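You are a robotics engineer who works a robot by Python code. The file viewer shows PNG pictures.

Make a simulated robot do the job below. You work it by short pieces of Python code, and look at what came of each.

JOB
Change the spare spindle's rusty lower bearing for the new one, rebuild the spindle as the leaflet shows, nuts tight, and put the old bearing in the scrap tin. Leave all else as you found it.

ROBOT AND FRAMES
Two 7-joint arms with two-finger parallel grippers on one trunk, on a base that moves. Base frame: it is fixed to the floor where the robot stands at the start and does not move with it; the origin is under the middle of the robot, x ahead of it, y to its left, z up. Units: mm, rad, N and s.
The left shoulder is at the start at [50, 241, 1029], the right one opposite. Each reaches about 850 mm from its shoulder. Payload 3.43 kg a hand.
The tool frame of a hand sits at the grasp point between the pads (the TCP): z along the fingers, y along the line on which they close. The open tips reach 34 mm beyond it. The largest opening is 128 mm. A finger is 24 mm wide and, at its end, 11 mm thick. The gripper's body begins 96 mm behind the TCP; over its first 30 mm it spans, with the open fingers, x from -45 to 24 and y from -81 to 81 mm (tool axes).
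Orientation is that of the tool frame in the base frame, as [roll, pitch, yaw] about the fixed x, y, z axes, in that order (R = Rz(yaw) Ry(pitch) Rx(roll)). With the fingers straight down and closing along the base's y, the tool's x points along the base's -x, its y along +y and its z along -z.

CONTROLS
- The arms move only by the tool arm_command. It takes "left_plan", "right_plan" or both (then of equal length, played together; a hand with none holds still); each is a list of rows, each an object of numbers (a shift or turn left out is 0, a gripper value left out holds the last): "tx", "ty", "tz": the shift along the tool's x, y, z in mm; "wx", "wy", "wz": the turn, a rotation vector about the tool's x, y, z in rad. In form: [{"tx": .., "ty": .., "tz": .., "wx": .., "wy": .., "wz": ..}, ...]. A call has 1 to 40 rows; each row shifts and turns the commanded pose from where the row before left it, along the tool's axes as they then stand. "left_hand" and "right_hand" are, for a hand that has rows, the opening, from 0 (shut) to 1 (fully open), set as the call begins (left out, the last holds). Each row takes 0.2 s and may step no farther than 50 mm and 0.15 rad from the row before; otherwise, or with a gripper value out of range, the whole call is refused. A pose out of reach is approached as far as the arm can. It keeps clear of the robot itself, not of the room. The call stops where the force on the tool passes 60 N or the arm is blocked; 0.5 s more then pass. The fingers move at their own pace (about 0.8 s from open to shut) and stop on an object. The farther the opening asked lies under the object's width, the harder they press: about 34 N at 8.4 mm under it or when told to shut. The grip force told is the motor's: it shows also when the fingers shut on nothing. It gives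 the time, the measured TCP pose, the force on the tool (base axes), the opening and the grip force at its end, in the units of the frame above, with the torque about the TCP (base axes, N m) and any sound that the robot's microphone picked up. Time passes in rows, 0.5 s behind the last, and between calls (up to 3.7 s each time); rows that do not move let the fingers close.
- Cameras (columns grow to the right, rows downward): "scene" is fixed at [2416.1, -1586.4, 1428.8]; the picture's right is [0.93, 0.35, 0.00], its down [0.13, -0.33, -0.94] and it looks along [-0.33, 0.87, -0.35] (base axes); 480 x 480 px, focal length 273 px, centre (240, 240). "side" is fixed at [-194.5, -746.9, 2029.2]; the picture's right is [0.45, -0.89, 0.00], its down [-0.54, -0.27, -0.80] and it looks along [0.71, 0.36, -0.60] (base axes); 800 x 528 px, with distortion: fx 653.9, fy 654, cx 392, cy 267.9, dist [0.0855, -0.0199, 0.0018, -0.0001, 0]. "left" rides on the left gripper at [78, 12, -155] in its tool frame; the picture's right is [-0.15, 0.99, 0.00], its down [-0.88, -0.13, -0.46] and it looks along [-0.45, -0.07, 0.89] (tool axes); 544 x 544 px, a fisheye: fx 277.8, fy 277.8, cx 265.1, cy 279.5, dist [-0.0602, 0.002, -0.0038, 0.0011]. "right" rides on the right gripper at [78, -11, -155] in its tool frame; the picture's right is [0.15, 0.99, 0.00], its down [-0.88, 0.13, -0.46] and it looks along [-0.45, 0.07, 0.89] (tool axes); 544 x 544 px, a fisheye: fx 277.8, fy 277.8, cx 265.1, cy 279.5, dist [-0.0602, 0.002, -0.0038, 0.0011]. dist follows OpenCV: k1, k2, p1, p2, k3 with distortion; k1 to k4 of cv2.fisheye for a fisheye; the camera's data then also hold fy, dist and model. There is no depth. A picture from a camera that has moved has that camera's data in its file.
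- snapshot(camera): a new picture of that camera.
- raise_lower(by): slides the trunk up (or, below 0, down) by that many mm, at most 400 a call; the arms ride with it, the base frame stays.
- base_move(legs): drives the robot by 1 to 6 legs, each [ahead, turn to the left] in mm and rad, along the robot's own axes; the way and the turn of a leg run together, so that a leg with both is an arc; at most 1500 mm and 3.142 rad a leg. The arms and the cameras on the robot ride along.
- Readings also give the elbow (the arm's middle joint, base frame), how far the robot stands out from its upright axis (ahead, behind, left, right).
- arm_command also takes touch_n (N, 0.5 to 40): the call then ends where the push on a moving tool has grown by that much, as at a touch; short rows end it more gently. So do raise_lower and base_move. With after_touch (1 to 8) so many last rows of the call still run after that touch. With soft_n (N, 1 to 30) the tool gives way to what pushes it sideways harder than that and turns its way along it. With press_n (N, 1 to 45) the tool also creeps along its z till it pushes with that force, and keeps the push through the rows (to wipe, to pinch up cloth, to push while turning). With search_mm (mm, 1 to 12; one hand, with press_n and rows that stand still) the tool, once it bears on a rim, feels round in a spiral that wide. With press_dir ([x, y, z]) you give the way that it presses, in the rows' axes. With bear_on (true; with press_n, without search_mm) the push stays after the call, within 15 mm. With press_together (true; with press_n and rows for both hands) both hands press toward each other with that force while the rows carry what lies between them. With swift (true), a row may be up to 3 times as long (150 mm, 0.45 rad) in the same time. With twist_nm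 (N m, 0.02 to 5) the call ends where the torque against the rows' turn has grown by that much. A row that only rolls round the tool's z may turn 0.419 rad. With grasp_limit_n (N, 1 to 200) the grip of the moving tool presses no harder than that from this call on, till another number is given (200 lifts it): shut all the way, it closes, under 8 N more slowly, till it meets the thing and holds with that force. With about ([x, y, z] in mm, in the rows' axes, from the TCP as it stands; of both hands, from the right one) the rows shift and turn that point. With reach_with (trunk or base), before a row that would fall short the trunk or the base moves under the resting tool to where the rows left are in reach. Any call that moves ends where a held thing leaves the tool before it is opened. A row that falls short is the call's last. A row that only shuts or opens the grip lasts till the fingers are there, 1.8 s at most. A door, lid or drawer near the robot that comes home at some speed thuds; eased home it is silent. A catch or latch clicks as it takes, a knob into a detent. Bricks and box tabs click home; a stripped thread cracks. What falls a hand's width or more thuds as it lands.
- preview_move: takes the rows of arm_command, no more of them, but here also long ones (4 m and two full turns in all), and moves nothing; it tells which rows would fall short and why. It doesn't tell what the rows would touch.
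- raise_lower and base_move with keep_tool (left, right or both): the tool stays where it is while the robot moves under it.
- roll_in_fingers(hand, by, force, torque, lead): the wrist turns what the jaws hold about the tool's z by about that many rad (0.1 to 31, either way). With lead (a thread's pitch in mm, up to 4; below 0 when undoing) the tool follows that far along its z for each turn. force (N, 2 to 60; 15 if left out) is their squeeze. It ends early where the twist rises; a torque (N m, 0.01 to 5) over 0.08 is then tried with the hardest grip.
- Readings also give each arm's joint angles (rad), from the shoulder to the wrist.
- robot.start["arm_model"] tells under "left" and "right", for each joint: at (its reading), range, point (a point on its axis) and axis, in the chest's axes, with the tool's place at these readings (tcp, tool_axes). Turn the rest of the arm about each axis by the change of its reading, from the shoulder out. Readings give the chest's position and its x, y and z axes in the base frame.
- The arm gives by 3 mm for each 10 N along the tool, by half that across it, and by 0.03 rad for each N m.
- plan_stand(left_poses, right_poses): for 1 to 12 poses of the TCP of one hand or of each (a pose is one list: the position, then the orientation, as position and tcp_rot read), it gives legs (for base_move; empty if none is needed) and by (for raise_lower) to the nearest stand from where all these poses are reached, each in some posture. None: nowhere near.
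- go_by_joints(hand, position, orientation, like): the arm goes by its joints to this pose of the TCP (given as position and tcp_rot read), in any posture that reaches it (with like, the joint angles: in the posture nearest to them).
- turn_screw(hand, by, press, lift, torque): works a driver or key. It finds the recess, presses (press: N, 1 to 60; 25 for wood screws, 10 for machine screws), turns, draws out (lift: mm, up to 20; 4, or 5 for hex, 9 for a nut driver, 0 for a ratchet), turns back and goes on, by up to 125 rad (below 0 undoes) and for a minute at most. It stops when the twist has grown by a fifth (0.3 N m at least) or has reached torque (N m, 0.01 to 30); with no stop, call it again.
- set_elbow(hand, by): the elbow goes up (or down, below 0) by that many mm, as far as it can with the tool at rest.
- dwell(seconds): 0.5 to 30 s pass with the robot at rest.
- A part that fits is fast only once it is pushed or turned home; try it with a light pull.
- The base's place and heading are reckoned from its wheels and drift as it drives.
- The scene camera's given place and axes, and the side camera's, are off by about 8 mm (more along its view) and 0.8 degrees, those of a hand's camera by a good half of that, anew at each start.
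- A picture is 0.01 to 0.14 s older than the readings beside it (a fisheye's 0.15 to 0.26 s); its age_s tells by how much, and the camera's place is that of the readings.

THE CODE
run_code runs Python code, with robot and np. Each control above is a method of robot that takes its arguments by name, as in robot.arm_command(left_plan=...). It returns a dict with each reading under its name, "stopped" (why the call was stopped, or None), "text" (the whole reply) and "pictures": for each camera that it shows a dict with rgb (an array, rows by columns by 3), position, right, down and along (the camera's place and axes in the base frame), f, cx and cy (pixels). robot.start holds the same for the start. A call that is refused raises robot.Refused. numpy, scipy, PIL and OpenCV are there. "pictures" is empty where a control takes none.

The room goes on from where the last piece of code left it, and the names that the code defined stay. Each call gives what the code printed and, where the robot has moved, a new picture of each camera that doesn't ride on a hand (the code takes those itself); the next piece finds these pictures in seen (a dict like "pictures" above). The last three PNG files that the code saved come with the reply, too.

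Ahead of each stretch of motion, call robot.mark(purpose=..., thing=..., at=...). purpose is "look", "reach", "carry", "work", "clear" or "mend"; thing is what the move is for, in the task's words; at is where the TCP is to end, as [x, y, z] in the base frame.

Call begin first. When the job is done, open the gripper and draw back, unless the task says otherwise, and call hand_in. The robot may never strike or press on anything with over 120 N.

Request:
begin()

```text
The code runs in /workdir/runs/start0.
time: 0.0
left_position: [413.0, 153.8, 1010.4]
left_tcp_rot: [-3.14, 0.0, -3.141]
left_force: [0.1, 0.3, -0.3]
left_ft_torque: [-0.01, -0.02, -0.02]
left_width: 128.1
left_finger_force: 0.0
left_joint angles: [2.384, 0.588, -1.934, 1.702, -0.906, 1.625, -2.136]
left_elbow: [236.8, 401.4, 1218.7]
right_position: [375.5, -228.7, 990.9]
right_tcp_rot: [3.139, 0.0, 3.14]
right_force: [-0.7, -0.1, 0.0]
right_ft_torque: [0.01, 0.0, -0.05]
right_width: 128.4
right_finger_force: 0.1
right_joint angles: [1.848, 0.883, -1.234, 1.923, -1.183, 2.011, -1.981]
right_elbow: [252.4, -468.6, 1094.3]
trunk travel left (down, up): [-200.0, 201.0]
robot x, y, heading: [2.4, 2.8, 0.006]
stands out: [460.0, 280.0, 467.0, 537.0]
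chest position: [0.2, 0.0, 1029.0]
chest axes: [[1.0, 0.0, 0.0], [0.0, 1.0, 0.0], [0.0, 0.0, 1.0]]
at 0 s; pictures: scene, side
```

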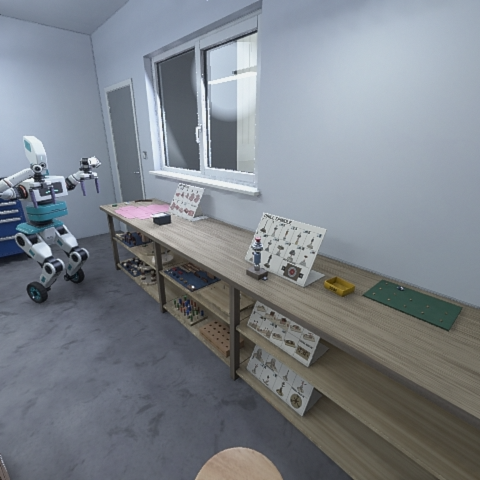

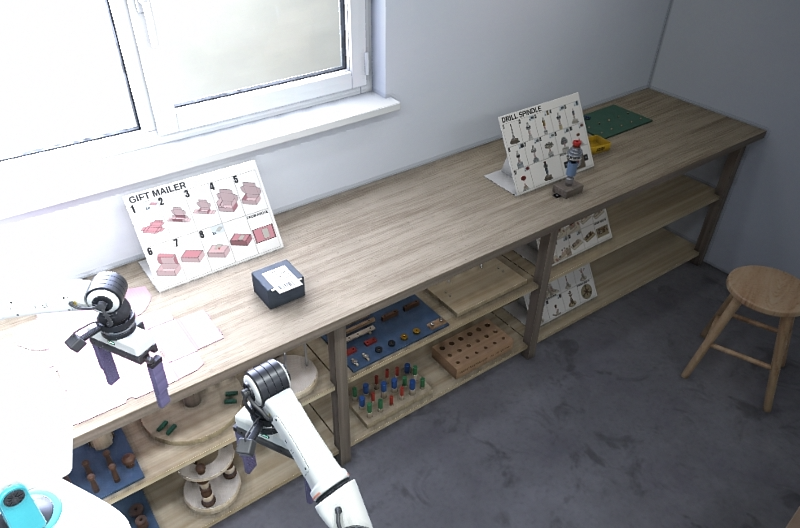

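```python
import numpy as np, cv2
from PIL import Image
print(robot.start.keys())
for k,v in robot.start['pictures'].items():
    print(k,{a:(b if a!='rgb' else b.shape) for a,b in v.items()})
print(robot.start['arm_model'])
def crop(rgb,x0,y0,x1,y1,s,name):
    im=Image.fromarray(rgb[y0:y1,x0:x1]).resize(((x1-x0)*s,(y1-y0)*s),Image.LANCZOS); im.save(name)
P=robot.start['pictures']
crop(P['scene']['rgb'],230,195,480,345,5,'a.png')
crop(P['side']['rgb'],470,75,680,215,6,'b.png')
l=robot.snapshot(camera='left'); r=robot.snapshot(camera='right')
print(l.keys())
Image.fromarray(np.hstack([l['pictures']['left']['rgb'],r['pictures']['right']['rgb']])).save('c.png')
```

```text
dict_keys(['stopped', 'text', 'time', 'left_position', 'left_tcp_rot', 'left_force', 'left_ft_torque', 'left_width', 'left_finger_force', 'left_joint angles', 'left_elbow', 'right_position', 'right_tcp_rot', 'right_force', 'right_ft_torque', 'right_width', 'right_finger_force', 'right_joint angles', 'right_elbow', 'trunk travel left (down, up)', 'robot x, y, heading', 'stands out', 'chest position', 'chest axes', 'pictures', 'arm_model'])
scene {'position': array([ 2416.1, -1586.4,  1428.8]), 'right': array([0.9349, 0.3548, 0.    ]), 'down': array([ 0.1256, -0.331 , -0.9352]), 'along': array([-0.3318,  0.8744, -0.354 ]), 'f': 273.1, 'cx': 240.0, 'cy': 240.0, 'age_s': 0.024, 'rgb': (480, 480, 3)}
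right {'position': array([ 298. , -242.7, 1147.2]), 'right': array([-1.465e-01,  9.892e-01,  6.000e-04]), 'down': array([0.8807, 0.1301, 0.4555]), 'along': array([ 0.4504,  0.0672, -0.8902]), 'f': 277.8, 'cx': 265.1, 'cy': 279.5, 'fy': 277.8, 'dist': array([-0.0602,  0.002 , -0.0038,  0.0011]), 'model': 'fisheye', 'age_s': 0.195, 'rgb': (544, 544, 3)}
left {'position': array([ 336.5,  165.7, 1166.5]), 'right': array([1.455e-01, 9.894e-01, 3.000e-04]), 'down': array([ 0.8796, -0.1294,  0.4577]), 'along': array([ 0.4529, -0.0663, -0.8891]), 'f': 277.8, 'cx': 265.1, 'cy': 279.5, 'fy': 277.8, 'dist': array([-0.0602,  0.002 , -0.0038,  0.0011]), 'model': 'fisheye', 'age_s': 0.227, 'rgb': (544, 544, 3)}
side {'position': array([-194.5, -746.9, 2029.2]), 'right': array([ 0.453 , -0.8915,  0.    ]), 'down': array([-0.5361, -0.2724, -0.799 ]), 'along': array([ 0.7123,  0.3619, -0.6014]), 'f': 653.9, 'cx': 392.0, 'cy': 267.9, 'fy': 654.0, 'dist': array([ 0.0855, -0.0199,  0.0018, -0.0001,  0.    ]), 'model': 'radial', 'age_s': 0.02, 'rgb': (528, 800, 3)}
{'left': {'at': [2.38412, 0.58905, -1.93348, 1.70187, -0.90565, 1.6242, -2.13558], 'range': [[-1.15192, 2.96706], [-0.40143, 2.56563], [-2.56563, 2.56563], [0.03491, 2.51327], [-2.86234, 2.86234], [-2.00713, 2.00713], [-3.00197, 3.00197]], 'point': [[50.0, 176.7, 0.0], [50.0, 241.1, 0.0], [103.1, 292.8, 56.2], [239.4, 397.8, 189.9], [303.7, 325.9, 207.4], [412.8, 153.8, 218.3], [412.8, 153.8, 163.3]], 'axis': [[0.0, -1.0, 0.0], [-0.7266, 0.0, 0.6871], [-0.5713, -0.5556, -0.6041], [0.5438, 0.295, -0.7856], [-0.5347, 0.8433, -0.0535], [0.8445, 0.5355, 0.0001], [-0.0002, 0.0001, 1.0]], 'slides': [False, False, False, False, False, False, False], 'tcp': [412.8, 153.8, -17.7], 'tool_axes': [[-1.0, -0.0003, -0.0002], [-0.0003, 1.0, -0.0001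], [0.0002, -0.0001, -1.0]]}, 'right': {'at': [1.84795, 0.88244, -1.23325, 1.92353, -1.18246, 2.00992, -1.98043], 'range': [[-1.15192, 2.96706], [-0.40143, 2.56563], [-2.56563, 2.56563], [0.03491, 2.51327], [-2.86234, 2.86234], [-2.00713, 2.00713], [-3.00197, 3.00197]], 'point': [[50.0, -176.8, 0.0], [50.0, -241.2, 0.0], [106.8, -313.0, 16.2], [251.6, -468.6, 64.2], [302.0, -399.3, 112.0], [375.8, -230.1, 198.9], [375.8, -230.0, 143.9]], 'axis': [[0.0, -1.0, 0.0], [0.2736, 0.0, -0.9618], [0.6111, -0.7723, 0.1738], [-0.5041, -0.2104, 0.8376], [0.3616, 0.8294, 0.4259], [-0.9168, 0.3994, 0.0005], [-0.0002, 0.001, -1.0]], 'slides': [False, False, False, False, False, False, False], 'tcp': [375.8, -229.9, -37.1], 'tool_axes': [[-1.0, 0.0012, 0.0002], [0.0012, 1.0, 0.001], [-0.0002, 0.001, -1.0]]}}
dict_keys(['stopped', 'text', 'taken', 'pictures'])
at 0 s; pictures: a.png, b.png, c.png
```

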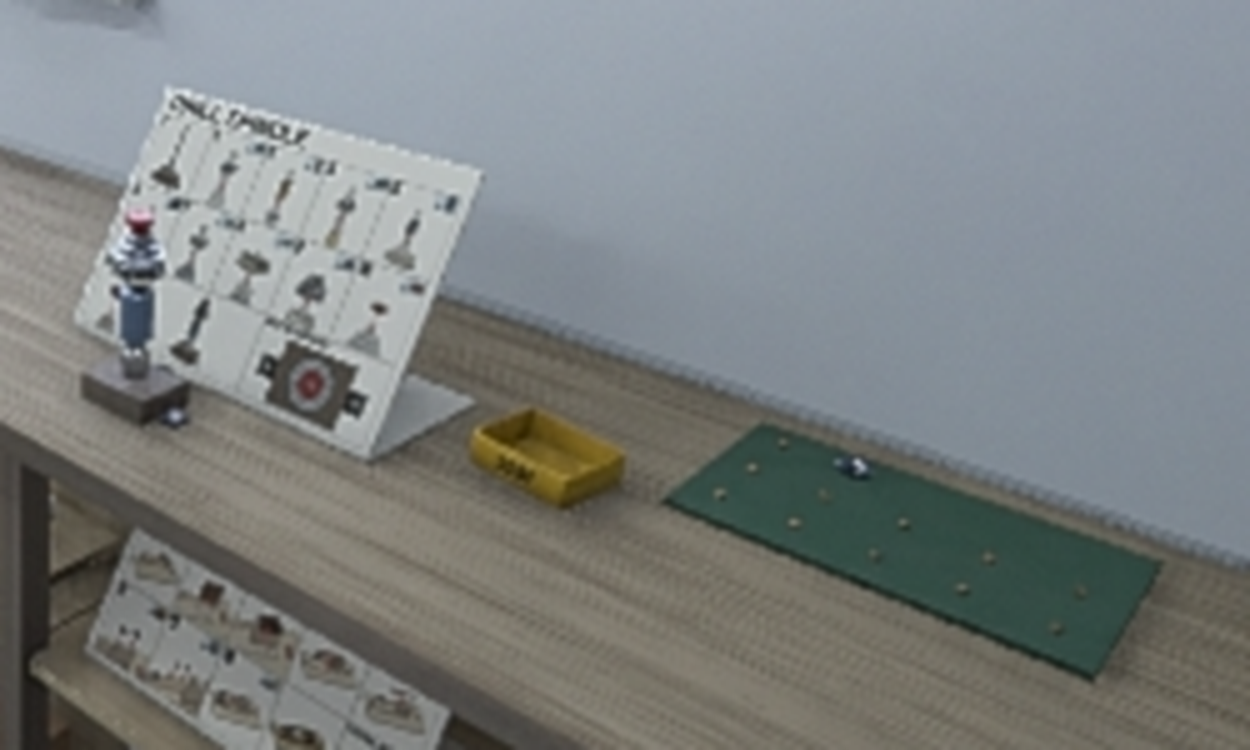

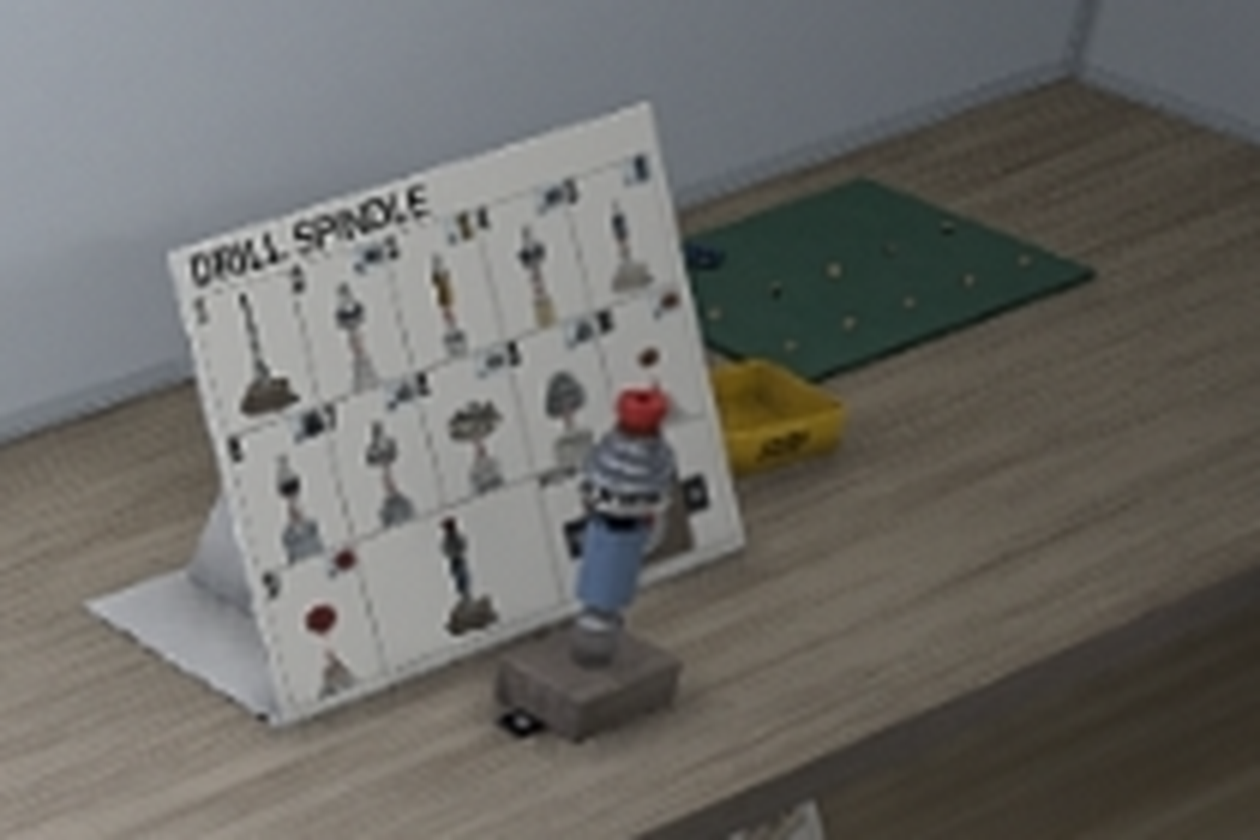

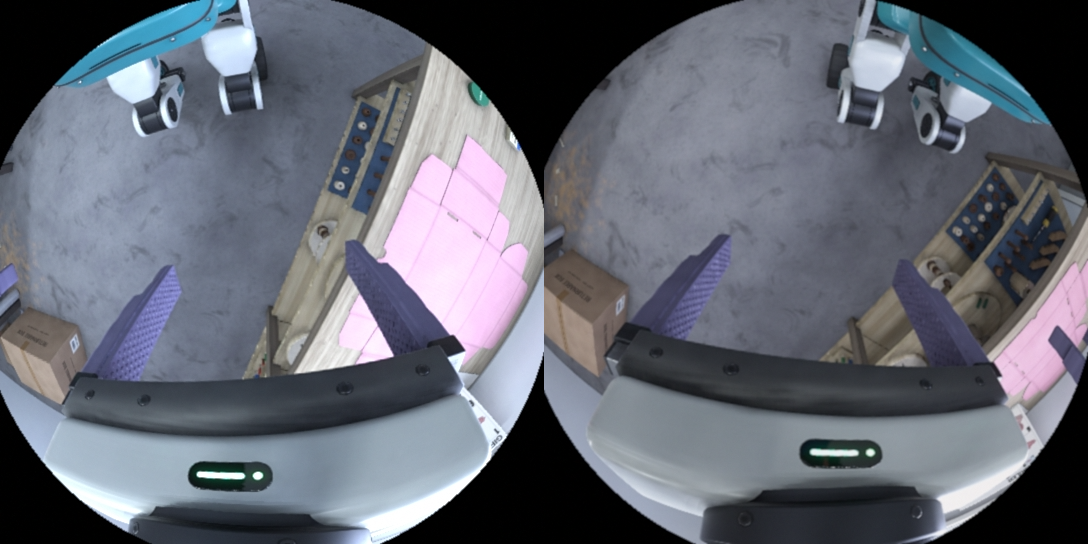

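```python
from scipy.spatial.transform import Rotation as Rot
def ray(c,u,v):
    fy=c.get('fy',c['f'])
    K=np.array([[c['f'],0,c['cx']],[0,fy,c['cy']],[0,0,1.]])
    p=np.array([[[u,v]]],float)
    m=c.get('model')
    if m=='fisheye':
        xd=(u-c['cx'])/c['f']; yd=(v-c['cy'])/fy; td=np.hypot(xd,yd); k=c['dist']; t=td
        for _ in range(20):
            f=t*(1+k[0]*t**2+k[1]*t**4+k[2]*t**6+k[3]*t**8)-td
            df=1+3*k[0]*t**2+5*k[1]*t**4+7*k[2]*t**6+9*k[3]*t**8
            t-=f/df
        s=np.sin(t)/max(td,1e-12); d=np.array([xd*s,yd*s,np.cos(t)])
    elif m=='radial':
        q=cv2.undistortPoints(p,K,np.array(c['dist']))[0,0]; d=np.array([q[0],q[1],1])
    else: d=np.array([(u-c['cx'])/c['f'],(v-c['cy'])/fy,1])
    w=d[0]*np.array(c['right'])+d[1]*np.array(c['down'])+d[2]*np.array(c['along'])
    return np.array(c['position'],float),w/np.linalg.norm(w)
def proj(c,X):
    X=np.atleast_2d(np.array(X,float))-c['position']
    x=X@c['right'];y=X@c['down'];z=X@c['along']; fy=c.get('fy',c['f']); m=c.get('model')
    if m=='fisheye':
        r=np.hypot(x,y); t=np.arctan2(r,z); k=c['dist']
        td=t*(1+k[0]*t**2+k[1]*t**4+k[2]*t**6+k[3]*t**8); a=x/np.maximum(r,1e-9)*td; b=y/np.maximum(r,1e-9)*td
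    else:
        a=x/z;b=y/z
        if m=='radial':
            k1,k2,p1,p2,k3=c['dist']; r2=a*a+b*b; g=1+k1*r2+k2*r2**2+k3*r2**3
            a,b=a*g+2*p1*a*b+p2*(r2+2*a*a), b*g+p1*(r2+2*b*b)+2*p2*a*b
    return np.stack([c['f']*a+c['cx'],fy*b+c['cy']],-1)
def tri(*rs):
    A=np.zeros((3,3));b=np.zeros(3)
    for o,d in rs:
        M=np.eye(3)-np.outer(d,d);A+=M;b+=M@o
    X=np.linalg.solve(A,b)
    return X,[float(np.linalg.norm(np.cross(X-o,d))) for o,d in rs]
def onz(c,u,v,z):
    o,d=ray(c,u,v);return o+d*(z-o[2])/d[2]
np.set_printoptions(precision=1,suppress=True)
sc,sd=P['scene'],P['side']
A=lambda x,y:(230+x/5-.5,195+y/5-.5)
B=lambda x,y:(470+x/6-.5,75+y/6-.5)
for n,a,b in [('nut top',(140,215),(642,400)),('leaf TL',(168,88),(168,250)),('leaf TR',(484,173),(650,100)),('leaf BR',(372,458),(745,548)),('leaf BL',(76,320),(278,722)),('mat FR',(1095,678),(1095,272)),('mat BR',(1162,562),(862,178)),('newbearing',(853,467),(703,257)),('tin FR top',(563,480),(845,408)),('base FR top',(140,400),(682,665)),('baseFL top',(82,372),(578,708))]:
    print(n,*tri(ray(sc,*A(*a)),ray(sd,*B(*b))))
```

```text
nut top [2044.8 -356.3  960.8] [4.042734712244176, 4.042734712244157]
leaf TL [1990.3  -71.3 1018.9] [7.569139650697518, 7.5691396506972275]
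leaf TR [2363.  -268.6 1015.9] [4.4996687093565235, 4.49966870935664]
leaf BR [2295.3 -396.4  754.4] [1.1446471317707894, 1.1446471317707616]
leaf BL [1921.6 -196.5  758.9] [5.884476101646172, 5.884476101646254]
mat FR [2850.  -525.2  751.8] [1.4718203798044915, 1.4718203798042027]
mat BR [2948.2 -331.9  754. ] [1.436128853178797, 1.4361288531789769]
newbearing [2725.1 -261.1  761.8] [3.058871550503424, 3.0588715505035213]
tin FR top [2467.9 -419.1  782.8] [4.03111643737735, 4.031116437377152]
base FR top [2065.2 -407.8  782.3] [3.847560944737268, 3.8475609447373427]
baseFL top [1987.9 -363.9  779.7] [4.432457898754349, 4.432457898754352]
at 0 s; pictures: none, as the robot has not moved
```

```python
for n,p in [('edge',(345,316)),('edge',(550,228)),('edge',(766,131)),('edge',(72,436)),('back',(650,88)),('back',(300,203))]:
    print(n,onz(sd,*p,752))
for p in [(101,207),(235,282),(480,402),(160,243)]: print('scene edge',onz(sc,*p,752))
for p in [(768,288),(727,283),(800,290)]: print('stool',onz(sd,*p,450))
for p in [(240,450),(196,478),(283,478)]: print('stool sc',onz(sc,*p,450))
for p in [(684,376),(768,409)]: print('stool foot',onz(sd,*p,0))
for p in [(783,443),(752,467),(720,493),(825,495),(795,522),(904,523),(875,554),(989,557),(962,589),(1081,591),(1056,629),(853,467),(665,498),(762,424)]:
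    print('mat',p,onz(sc,*A(*p),756))
for p in [(472,432),(533,408),(625,457),(563,482)]: print('tin',onz(sc,*A(*p),783))
crop(sd['rgb'],540,125,610,210,12,'a.png')
crop(sc['rgb'],238,228,280,288,16,'b.png')
```

```text
edge [1044.6   38.5  752. ]
edge [1778.2 -367.8  752. ]
edge [2937.9 -977.3  752. ]
edge [381.7 399.8 752. ]
back [3233.3 -448.9  752. ]
back [1521.9  510.2  752. ]
scene edge [105.3 474.4 752. ]
scene edge [1968.  -475.7  752. ]
scene edge [2836.4 -849.2  752. ]
scene edge [1293.4 -161.7  752. ]
stool [ 2207.9 -1116.5   450. ]
stool [2172.2 -981.1  450. ]
stool [ 2247.6 -1219.2   450. ]
stool sc [ 2201.6 -1021.    450. ]
stool sc [ 2103.8 -1143.7   450. ]
stool sc [ 2353.2 -1049.    450. ]
stool foot [2093.9 -950.2    0. ]
stool foot [ 2059.  -1257.8     0. ]
mat (783, 443) [2668.5 -229.   756. ]
mat (752, 467) [2635.8 -290.1  756. ]
mat (720, 493) [2604.  -351.5  756. ]
mat (825, 495) [2693.8 -321.1  756. ]
mat (795, 522) [2662.7 -380.6  756. ]
mat (904, 523) [2752.7 -348.1  756. ]
mat (875, 554) [2720.5 -411.2  756. ]
mat (989, 557) [2810.4 -381.8  756. ]
mat (962, 589) [2778.6 -442.2  756. ]
mat (1081, 591) [2868.9 -410.8  756. ]
mat (1056, 629) [2835.6 -476.3  756. ]
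mat (853, 467) [2725.6 -256.   756. ]
mat (665, 498) [2556.4 -378.7  756. ]
mat (762, 424) [2653. -194.  756.]
tin [2382.4 -365.8  783. ]
tin [2434.7 -294.5  783. ]
tin [2518.8 -364.1  783. ]
tin [2466.4 -430.8  783. ]
at 0 s; pictures: a.png, b.png
```

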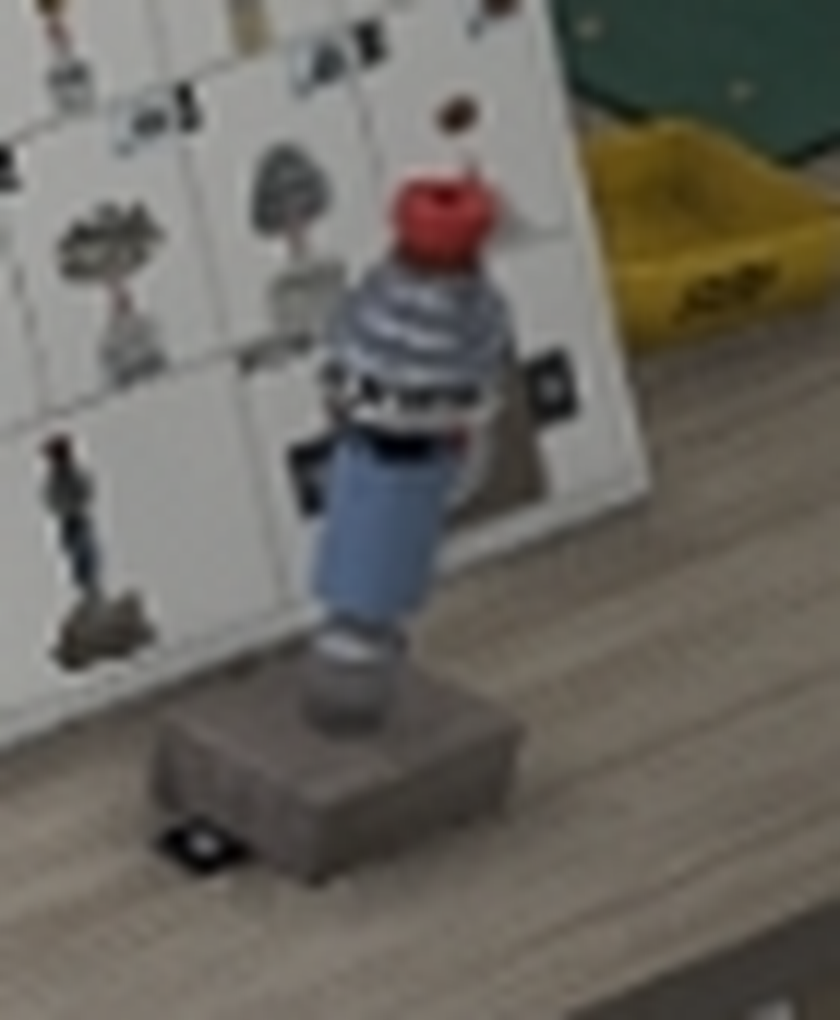

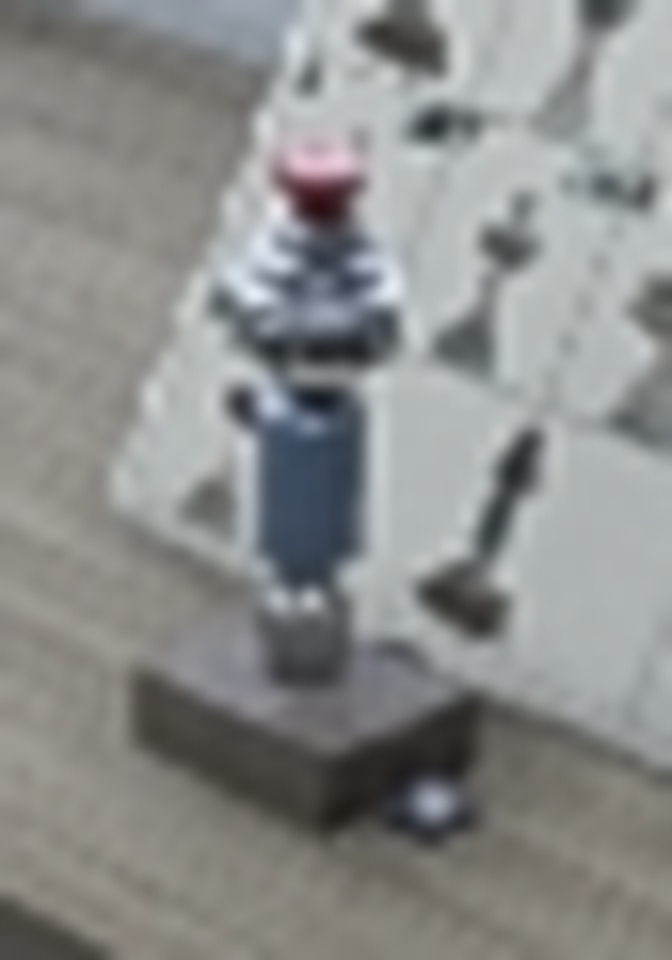

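```python
L=P['left'];R_=P['right']
crop(np.hstack([L['rgb'][:200,60:330],R_['rgb'][:200,230:500]]),0,0,540,200,3,'a.png')
crop(sc['rgb'],0,130,130,310,6,'b.png')
print('right knee',tri(ray(L,157,122),ray(R_,316,112)))
print('left knee',tri(ray(L,240,100),ray(R_,398,138)))
print('wheel',onz(sc,37,302,0),onz(sc,79,282,0))
th=np.radians(-28); U=np.array([np.cos(th),np.sin(th),0]); N=np.array([-np.sin(th),np.cos(th),0])
def un(X): return np.array([X@U,X@N,X[2]])
for z in (430,450,470,500):
    print(z,un(onz(sd,768,288,z)),un(onz(sd,727,285,z)),un(onz(sd,760,266,z)),'|',un(onz(sc,240,448,z)),un(onz(sc,196,478,z)),un(onz(sc,283,478,z)))
print('feet',un(onz(sd,684,376,0)),un(onz(sd,768,409,0)), un(onz(sd,705,335,0)))
print('bench legs',un(onz(sd,531,356,0)),un(onz(sc,236,379,0)),un(onz(sd,346,462,0)),un(onz(sd,697,264,0)))
crop(sd['rgb'],660,230,800,430,5,'c.png')
```

```text
right knee (array([ 173.2, -125.4,  391.5]), [9.880186499943347, 9.880186499943377])
left knee (array([176. , 121.1, 403.4]), [5.239165048287116, 5.239165048287115])
wheel [-102.4 -235.3    0. ] [-62.6 176.8   0. ]
430 [2502.7   60.9  430. ] [2395.1  157.7  430. ] [2609.9  156.9  430. ] | [2409.1  144.4  430. ] [2384.6  -17.1  430. ] [2563.9  187.6  430. ]
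450 [2473.6   50.7  450. ] [2367.4  146.4  450. ] [2579.5  145.6  450. ] | [2418.5  136.2  450. ] [2394.5  -22.1  450. ] [2570.2  178.5  450. ]
470 [2444.6   40.6  470. ] [2339.7  135.   470. ] [2549.1  134.2  470. ] | [2427.9  128.   470. ] [2404.4  -27.1  470. ] [2576.5  169.4  470. ]
500 [2401.    25.3  500. ] [2298.1  118.   500. ] [2503.5  117.2  500. ] | [2442.   115.6  500. ] [2419.2  -34.6  500. ] [2585.9  155.8  500. ]
feet [2294.9  144.1    0. ] [2408.5 -143.9    0. ] [2587.4  245.8    0. ]
bench legs [1857.1  586.     0. ] [1883.8  571.1    0. ] [907.7 581.9   0. ] [3025.3  588.1    0. ]
at 0 s; pictures: a.png, b.png, c.png
```

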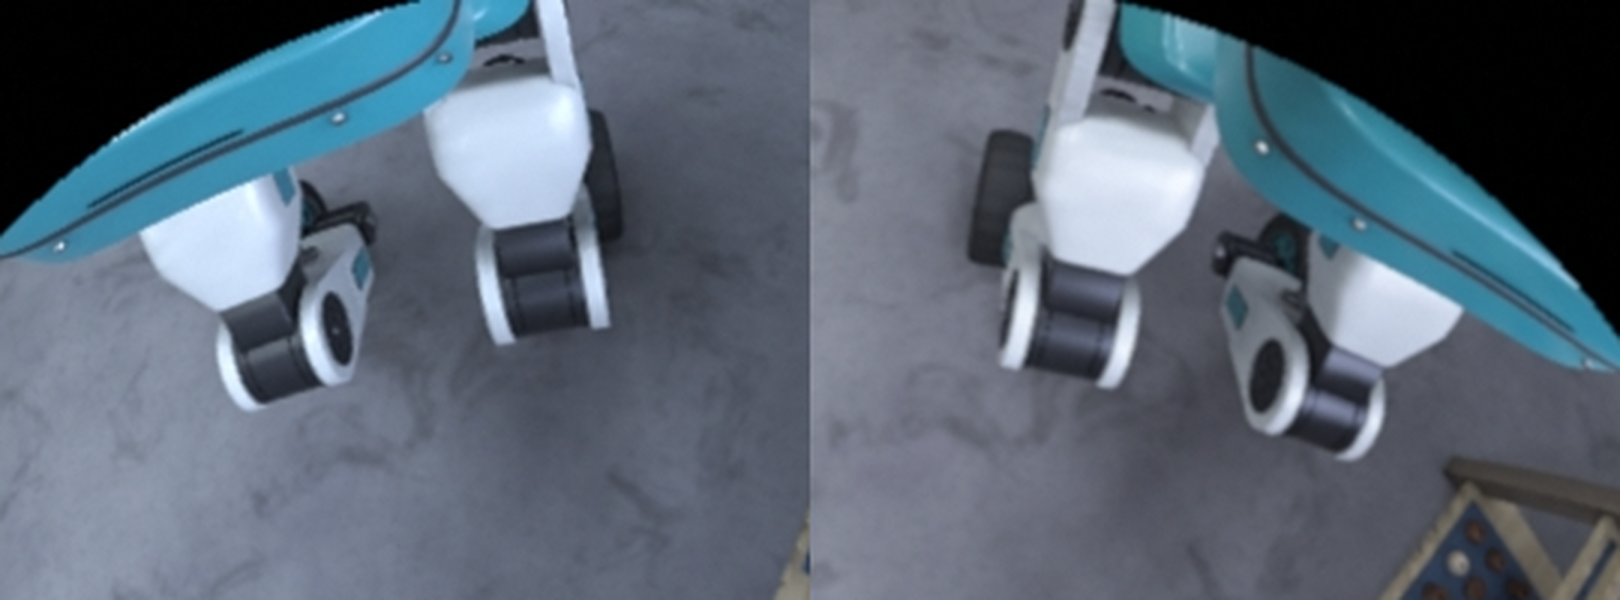

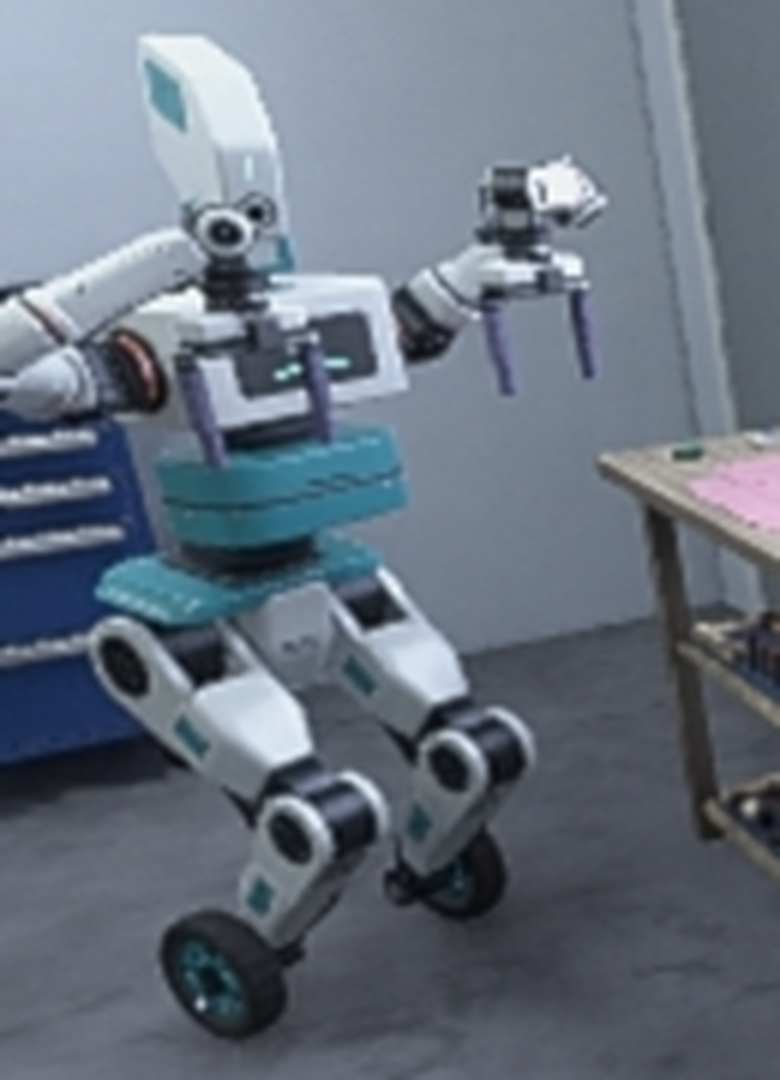

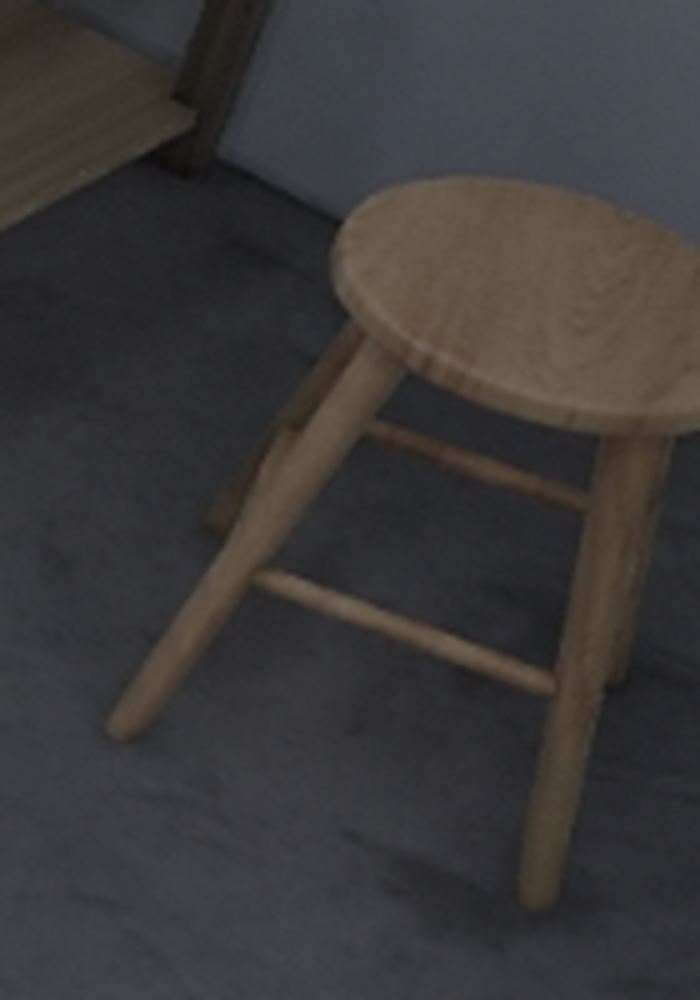

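```python
print('wheel L front',onz(L,60+615/3,225/3,100),' wheel R',onz(R_,230+(975-810)/3,250/3,100))
AM=robot.start['arm_model']
def fk(h,q):
    m=AM[h]; T=np.eye(4); pts=[]
    for i in range(7):
        a=np.array(m['axis'][i]);a=a/np.linalg.norm(a);p=np.array(m['point'][i])
        pts.append(T[:3,:3]@p+T[:3,3])
        R=Rot.from_rotvec(a*(q[i]-m['at'][i])).as_matrix();M=np.eye(4);M[:3,:3]=R;M[:3,3]=p-R@p;T=T@M
    return T[:3,:3]@np.array(m['tcp'])+T[:3,3],T[:3,:3]@np.array(m['tool_axes']).T,np.array(pts)
from scipy.optimize import least_squares
def ik(h,p,R,q0,w=0.5):
    rg=np.array(AM[h]['range']);q0=np.clip(q0,rg[:,0]+.031,rg[:,1]-.031)
    def f(q):
        a,b,_=fk(h,q);return np.r_[a-p,300*Rot.from_matrix(b@R.T).as_rotvec(),w*(q-q0)]
    s=least_squares(f,q0,bounds=(rg[:,0]+.03,rg[:,1]-.03));return s.x,np.linalg.norm(s.fun[:6])
def toolR(az,tilt,top):
    # az: heading in which the fingers lean; tilt from straight down; top: camera on the far/upper side
    hdir=np.array([np.cos(az),np.sin(az),0]);z=hdir*np.sin(tilt)+np.array([0,0,-np.cos(tilt)])
    x=hdir*np.cos(tilt)+np.array([0,0,np.sin(tilt)])
    if not top:x=-x
    return np.stack([x,np.cross(z,x),z],1)
np.set_printoptions(precision=2,suppress=True)
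u0,n0=2005,315
def rel(u,n,z,zs=1029): return np.array([n-n0,u0-u,z-zs])
rd=np.radians
qR=np.array(AM['right']['at'])
for top in (0,1):
  q0=qR.copy(); q0[6]+=np.pi*top
  for name,p,az,t in [('new',rel(2526,1052,780),-22,35),('new',rel(2526,1052,780),-22,40),('new',rel(2526,1052,780),-22,45),('tin',rel(2334,828,790),0,45),('spin low',rel(1973,645,830),60,45),('spin low',rel(1973,645,830),90,45),('spin hi',rel(1973,645,1000),60,45),('spin hi',rel(1973,645,1000),90,45),('nut',rel(1973,645,980),60,0),('nuthi',rel(1973,645,1080),60,0),('lay',rel(2200,600,780),60,45),('lay',rel(2200,600,780),60,0)]:
    q,e=ik('right',p,toolR(rd(az),rd(t),top),q0);print(top,name,az,t,q,round(e,1),fk('right',q)[2][3])
```

```text
wheel L front [ 24.6 211.5 100. ]  wheel R [  13.7 -210.   100. ]
0 new -22 35 [ 1.47  0.54 -1.58  0.31 -1.66  0.87 -2.94] 0.0 [ 325.04 -382.95  -27.12]
0 new -22 40 [ 1.45  0.68 -1.6   0.61 -1.82  0.79 -2.7 ] 0.0 [ 301.06 -421.62  -29.88]
0 new -22 45 [ 1.43  0.76 -1.61  0.77 -1.97  0.71 -2.52] 0.0 [ 286.   -440.33  -33.55]
0 tin 0 45 [ 1.33  1.34 -1.56  2.18 -2.46  0.96 -2.01] 0.0 [ 136.58 -538.71  -21.55]
0 spin low 60 45 [ 1.31  0.62 -1.48  2.48 -2.33  1.15 -2.26] 0.0 [ 305.21 -405.59  -65.73]
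0 spin low 90 45 [ 2.22  0.43 -2.39  2.29 -1.57  0.05 -2.97] 12.7 [ 288.57 -357.55  161.31]
0 spin hi 60 45 [ 1.69  0.55 -1.1   2.35 -1.68  1.32 -2.31] 0.0 [ 320.35 -388.08   42.57]
0 spin hi 90 45 [ 1.2   0.28 -0.61  2.17 -1.57  1.7  -2.97] 16.1 [ 336.79 -315.56  -93.27]
0 nut 60 0 [ 1.85  0.1  -1.24  1.7  -1.24  1.87 -2.49] 0.0 [ 346.62 -252.71   91.42]
0 nuthi 60 0 [ 2.09  0.06 -1.21  1.44 -1.06  1.98 -2.6 ] 0.0 [ 316.56 -240.07  159.44]
0 lay 60 45 [ 1.94  1.46 -2.54  2.48 -2.16  0.4  -2.97] 61.9 [  98.42 -548.      1.08]
0 lay 60 0 [ 1.45  1.   -1.51  2.47 -1.64  1.6  -2.72] 0.0 [ 233.18 -491.21  -20.36]
1 new -22 35 [ 1.47  0.54 -1.58  0.31 -1.66  0.87  0.2 ] 0.0 [ 325.14 -382.75  -27.12]
1 new -22 40 [ 1.45  0.68 -1.6   0.61 -1.82  0.79  0.44] 0.0 [ 301.07 -421.61  -29.87]
1 new -22 45 [ 1.43  0.76 -1.61  0.77 -1.97  0.71  0.62] 0.0 [ 285.99 -440.34  -33.54]
1 tin 0 45 [ 1.33  1.34 -1.56  2.18 -2.46  0.96  1.13] 0.0 [ 136.49 -538.74  -21.51]
1 spin low 60 45 [ 1.31  0.62 -1.48  2.48 -2.33  1.15  0.88] 0.0 [ 305.17 -405.66  -65.68]
1 spin low 90 45 [ 1.24  0.71 -1.34  2.24 -1.69  0.95 -0.1 ] 0.0 [ 285.37 -429.02  -76.16]
1 spin hi 60 45 [ 1.69  0.55 -1.1   2.35 -1.68  1.32  0.83] 0.0 [ 320.32 -388.14   42.55]
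1 spin hi 90 45 [ 1.48  0.57 -0.96  2.13 -1.35  1.3   0.03] 0.0 [ 319.97 -394.14  -14.24]
1 nut 60 0 [ 1.85  0.1  -1.24  1.7  -1.24  1.87  0.65] 0.0 [ 346.63 -252.73   91.4 ]
1 nuthi 60 0 [ 2.09  0.06 -1.21  1.44 -1.07  1.98  0.54] 0.0 [ 316.56 -240.08  159.44]
1 lay 60 45 [ 2.18  1.88 -2.54  2.48 -1.55  0.77 -0.57] 29.1 [ -10.3  -539.53  -61.93]
1 lay 60 0 [ 1.45  1.   -1.51  2.47 -1.64  1.6   0.42] 0.0 [ 233.19 -491.2   -20.35]
at 0 s; pictures: none, as the robot has not moved
```

```python
def simlegs(x,y,h,legs):
    for d,t in legs:
        c=d if abs(t)<1e-9 else 2*d/t*np.sin(t/2)
        x+=c*np.cos(h+t/2);y+=c*np.sin(h+t/2);h+=t
    return np.array([x,y,h])
def w(u,n,z=0): return u*U+n*N+np.array([0,0,z])
x0,y0,h0=robot.start['robot x, y, heading']
goal=w(1690,-115); gh=th+rd(18)
s=least_squares(lambda v:(simlegs(x0,y0,h0,[[400,v[0]],[v[1],0],[400,v[2]]])-[goal[0],goal[1],gh])*[1,1,1000],[-.6,1000,.5]).x
legs=[[400,float(s[0])],[float(s[1]),0],[400,float(s[2])]];print(legs)
robot.mark(purpose='reach',thing='spindle',at=[2045,-356,1030])
r=robot.base_move(legs=legs);print(r['text'])
```

```text
[[400, -0.7058480364441773], [927.0764253751049, 0], [400, 0.5253151112447443]]
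time: 9.1
left_position: [1853.6, -850.9, 1010.5]
left_tcp_rot: [3.141, 0.0, 2.962]
left_force: [-0.2, -0.1, 0.9]
left_ft_torque: [-0.03, -0.01, -0.01]
left_width: 128.1
left_finger_force: 0.0
left_joint angles: [2.382, 0.588, -1.93, 1.702, -0.908, 1.625, -2.135]
left_elbow: [1729.1, -580.2, 1217.5]
right_position: [1747.0, -1220.6, 991.7]
right_tcp_rot: [3.14, -0.001, 2.961]
right_force: [-0.4, 0.0, -0.5]
right_ft_torque: [-0.03, 0.0, -0.01]
right_width: 128.4
right_finger_force: 0.1
right_joint angles: [1.847, 0.883, -1.232, 1.925, -1.182, 2.011, -1.979]
right_elbow: [1585.2, -1434.9, 1092.6]
trunk travel left (down, up): [-200.0, 201.0]
robot x, y, heading: [1419.4, -928.0, -0.174]
stands out: [460.0, 280.0, 467.0, 537.0]
chest position: [1419.1, -928.2, 1029.3]
chest axes: [[0.9837, -0.1797, 0.0002], [0.1797, 0.9837, 0.0], [-0.0002, 0.0, 1.0]]
at 9 s; pictures: scene, side
```

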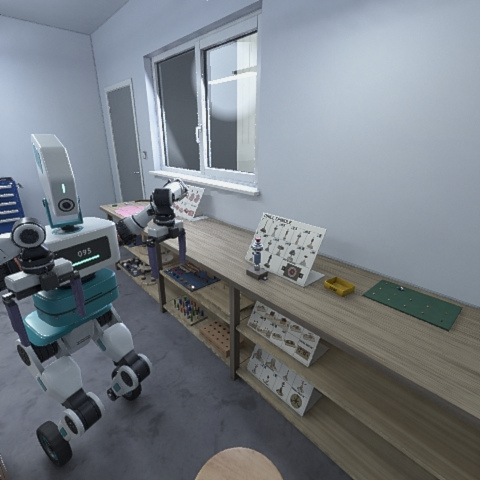

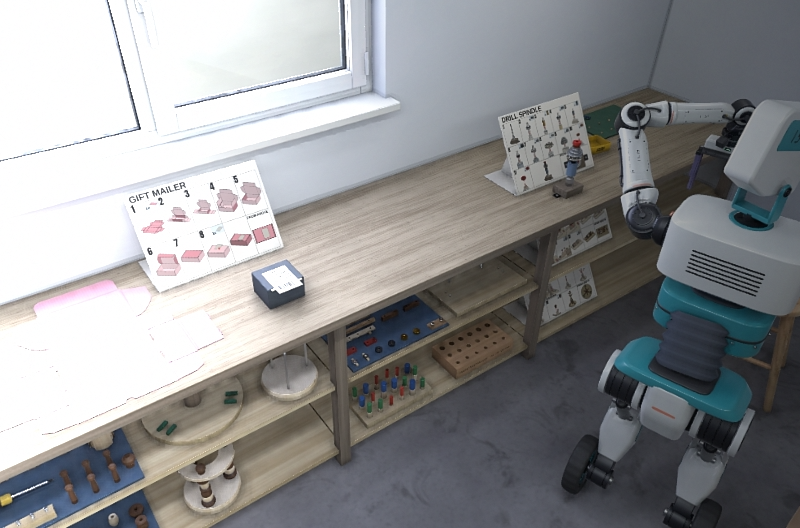

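```python
def snap(c): return robot.snapshot(camera=c)['pictures'][c]
L=snap('left');R_=snap('right')
Image.fromarray(np.hstack([L['rgb'],R_['rgb']])).resize((1632,816),Image.LANCZOS).save('a.png')
def pose(r,h): return np.array(r[h+'_position'],float),Rot.from_euler('xyz',r[h+'_tcp_rot']).as_matrix()
S=seen['scene']; im=cv2.resize(S['rgb'][150:350,0:220],None,fx=5,fy=5,interpolation=cv2.INTER_LANCZOS4)
for h in ('left','right'):
    p,R=pose(r,h)
    for s in (-1,1):
        q=proj(S,p+R@[0,s*68,34])[0];cv2.circle(im,(int((q[0]+.5)*5),int((q[1]-150+.5)*5)),4,(255,0,0),-1)
Image.fromarray(im).save('b.png')
```

```text
at 9 s; pictures: a.png, b.png
```

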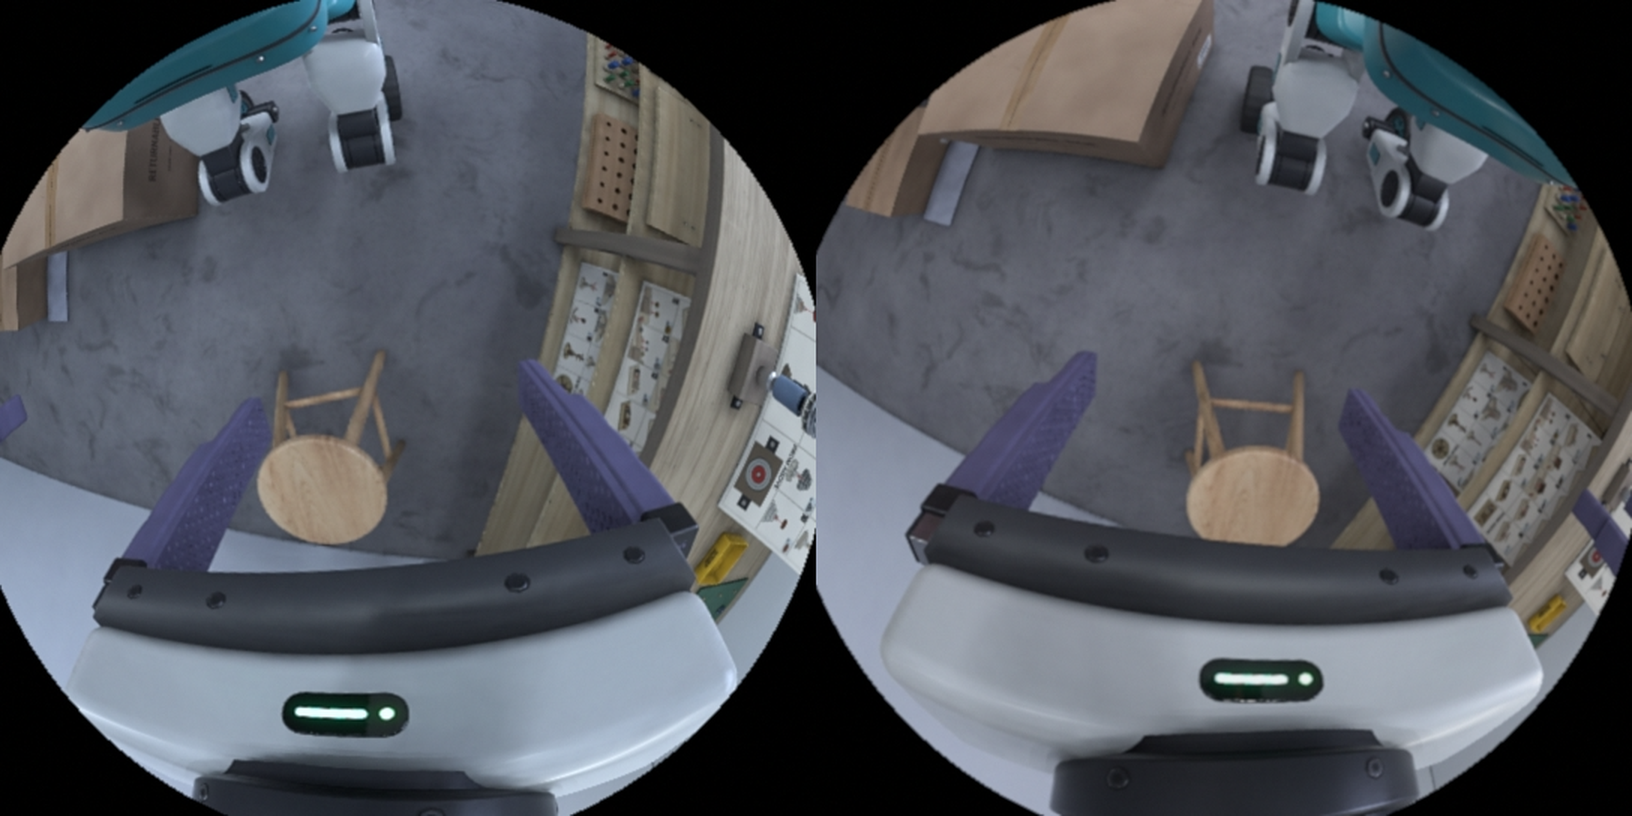

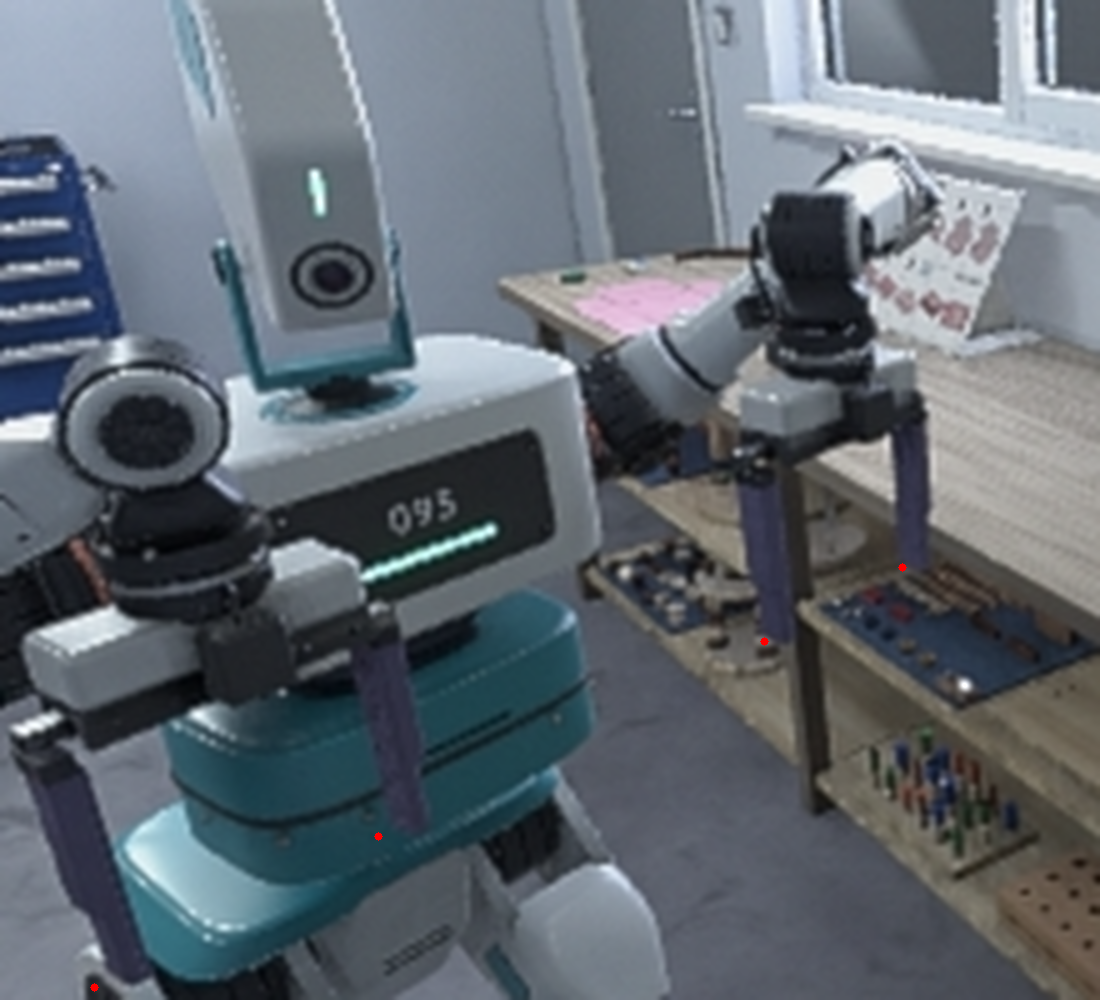

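```python
lp=lambda x,y:(x/1.5-.17,y/1.5-.17); rp=lambda x,y:(x/1.5-544-.17,y/1.5-.17)
rx,ry,rh=r['robot x, y, heading']
def rob(X): d=X[:2]-[rx,ry]; return np.array([d@[np.cos(rh),np.sin(rh)],d@[-np.sin(rh),np.cos(rh)],X[2]])
for n,a,b in [('stool foot L',(381,352),(1300,373)),('stool foot R',(283,372),(1198,362)),('box bottom',(197,214),(1165,165)),('box top',(124,222),(1138,140)),('bench leg',(557,236),(1472,322))]:
    X,e=tri(ray(L,*lp(*a)),ray(R_,*rp(*b)));print(n,un(X),rob(X),e, un(onz(L,*lp(*a),0)),un(onz(R_,*rp(*b),0)))
print('box far top',rob(onz(R_,*rp(1208,5),440)))
for p in [(722,150),(712,280),(690,380),(660,480)]: print('edge',un(onz(L,*lp(*p),752)))
print('base corners',un(onz(L,*lp(752,335),782)),un(onz(L,*lp(738,395),782)))
print('spindle',un(tri(ray(L,*lp(790,395)),ray(sc,257.3,258))[0]))
```

```text
stool foot L [2315.45  114.72   42.93] [678.62  60.66  42.93] [5.187681962808525, 5.18768196280746] [2334.65  116.23    0.  ] [2320.54  128.79    0.  ]
stool foot R [2413.66 -162.37   51.7 ] [ 686.24 -233.23   51.7 ] [5.705565519291648, 5.7055655192905945] [2441.12 -174.02    0.  ] [2424.89 -157.76    0.  ]
box bottom [1954.52 -476.64   53.97] [ 152.38 -389.95   53.97] [7.752034542784867, 7.752034542784436] [1962.15 -502.27    0.  ] [1942.12 -488.03    0.  ]
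box top [1959.99 -480.42  417.67] [ 156.42 -395.23  417.67] [7.513727091293009, 7.513727091293145] [1972.42 -803.08    0.  ] [1899.18 -591.94    0.  ]
bench leg [1883.33  543.41   39.94] [400.42 602.05  39.94] [2.4416843174694516, 2.441684317469658] [1883.15  559.52    0.  ] [1875.    572.97    0.  ]
box far top [-176.5  -319.74  440.  ]
edge [1709.81  492.86  752.  ]
edge [1905.33  502.38  752.  ]
edge [2045.64  514.09  752.  ]
edge [2203.38  539.33  752.  ]
base corners [1948.43  587.57  782.  ] [2036.94  600.16  782.  ]
spindle [1993.65  625.24  860.59]
at 9 s; pictures: none, as the robot has not moved
```

```python
def rect(c,u0,u1,n0,n1,z,s=1.,grid=100):
    us=np.arange(u0,u1,1/s);ns=np.arange(n1,n0,-1/s)
    uu,nn=np.meshgrid(us,ns);X=uu[...,None]*U+nn[...,None]*N+[0,0,z]
    q=proj(c,X.reshape(-1,3)).reshape(*uu.shape,2).astype(np.float32)
    im=cv2.remap(c['rgb'],q[...,0],q[...,1],cv2.INTER_CUBIC)
    if grid:
        for u in np.arange(np.ceil(u0/grid)*grid,u1,grid):
            for n in np.arange(np.ceil(n0/grid)*grid,n1,grid):
                cv2.drawMarker(im,(int(round((u-u0)*s)),int(round((n1-n)*s))),(255,0,0),cv2.MARKER_CROSS,7,1)
            cv2.putText(im,str(int(u)),(int((u-u0)*s),12),0,.4,(255,255,0))
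        for n in np.arange(np.ceil(n0/grid)*grid,n1,grid): cv2.putText(im,str(int(n)),(0,int((n1-n)*s)),0,.4,(255,255,0))
    return im
Image.fromarray(np.vstack([rect(L,1500,2900,400,800,752),rect(seen['scene'],1500,2900,400,1150,752)])).save('a.png')
```

```text
at 9 s; pictures: a.png
```

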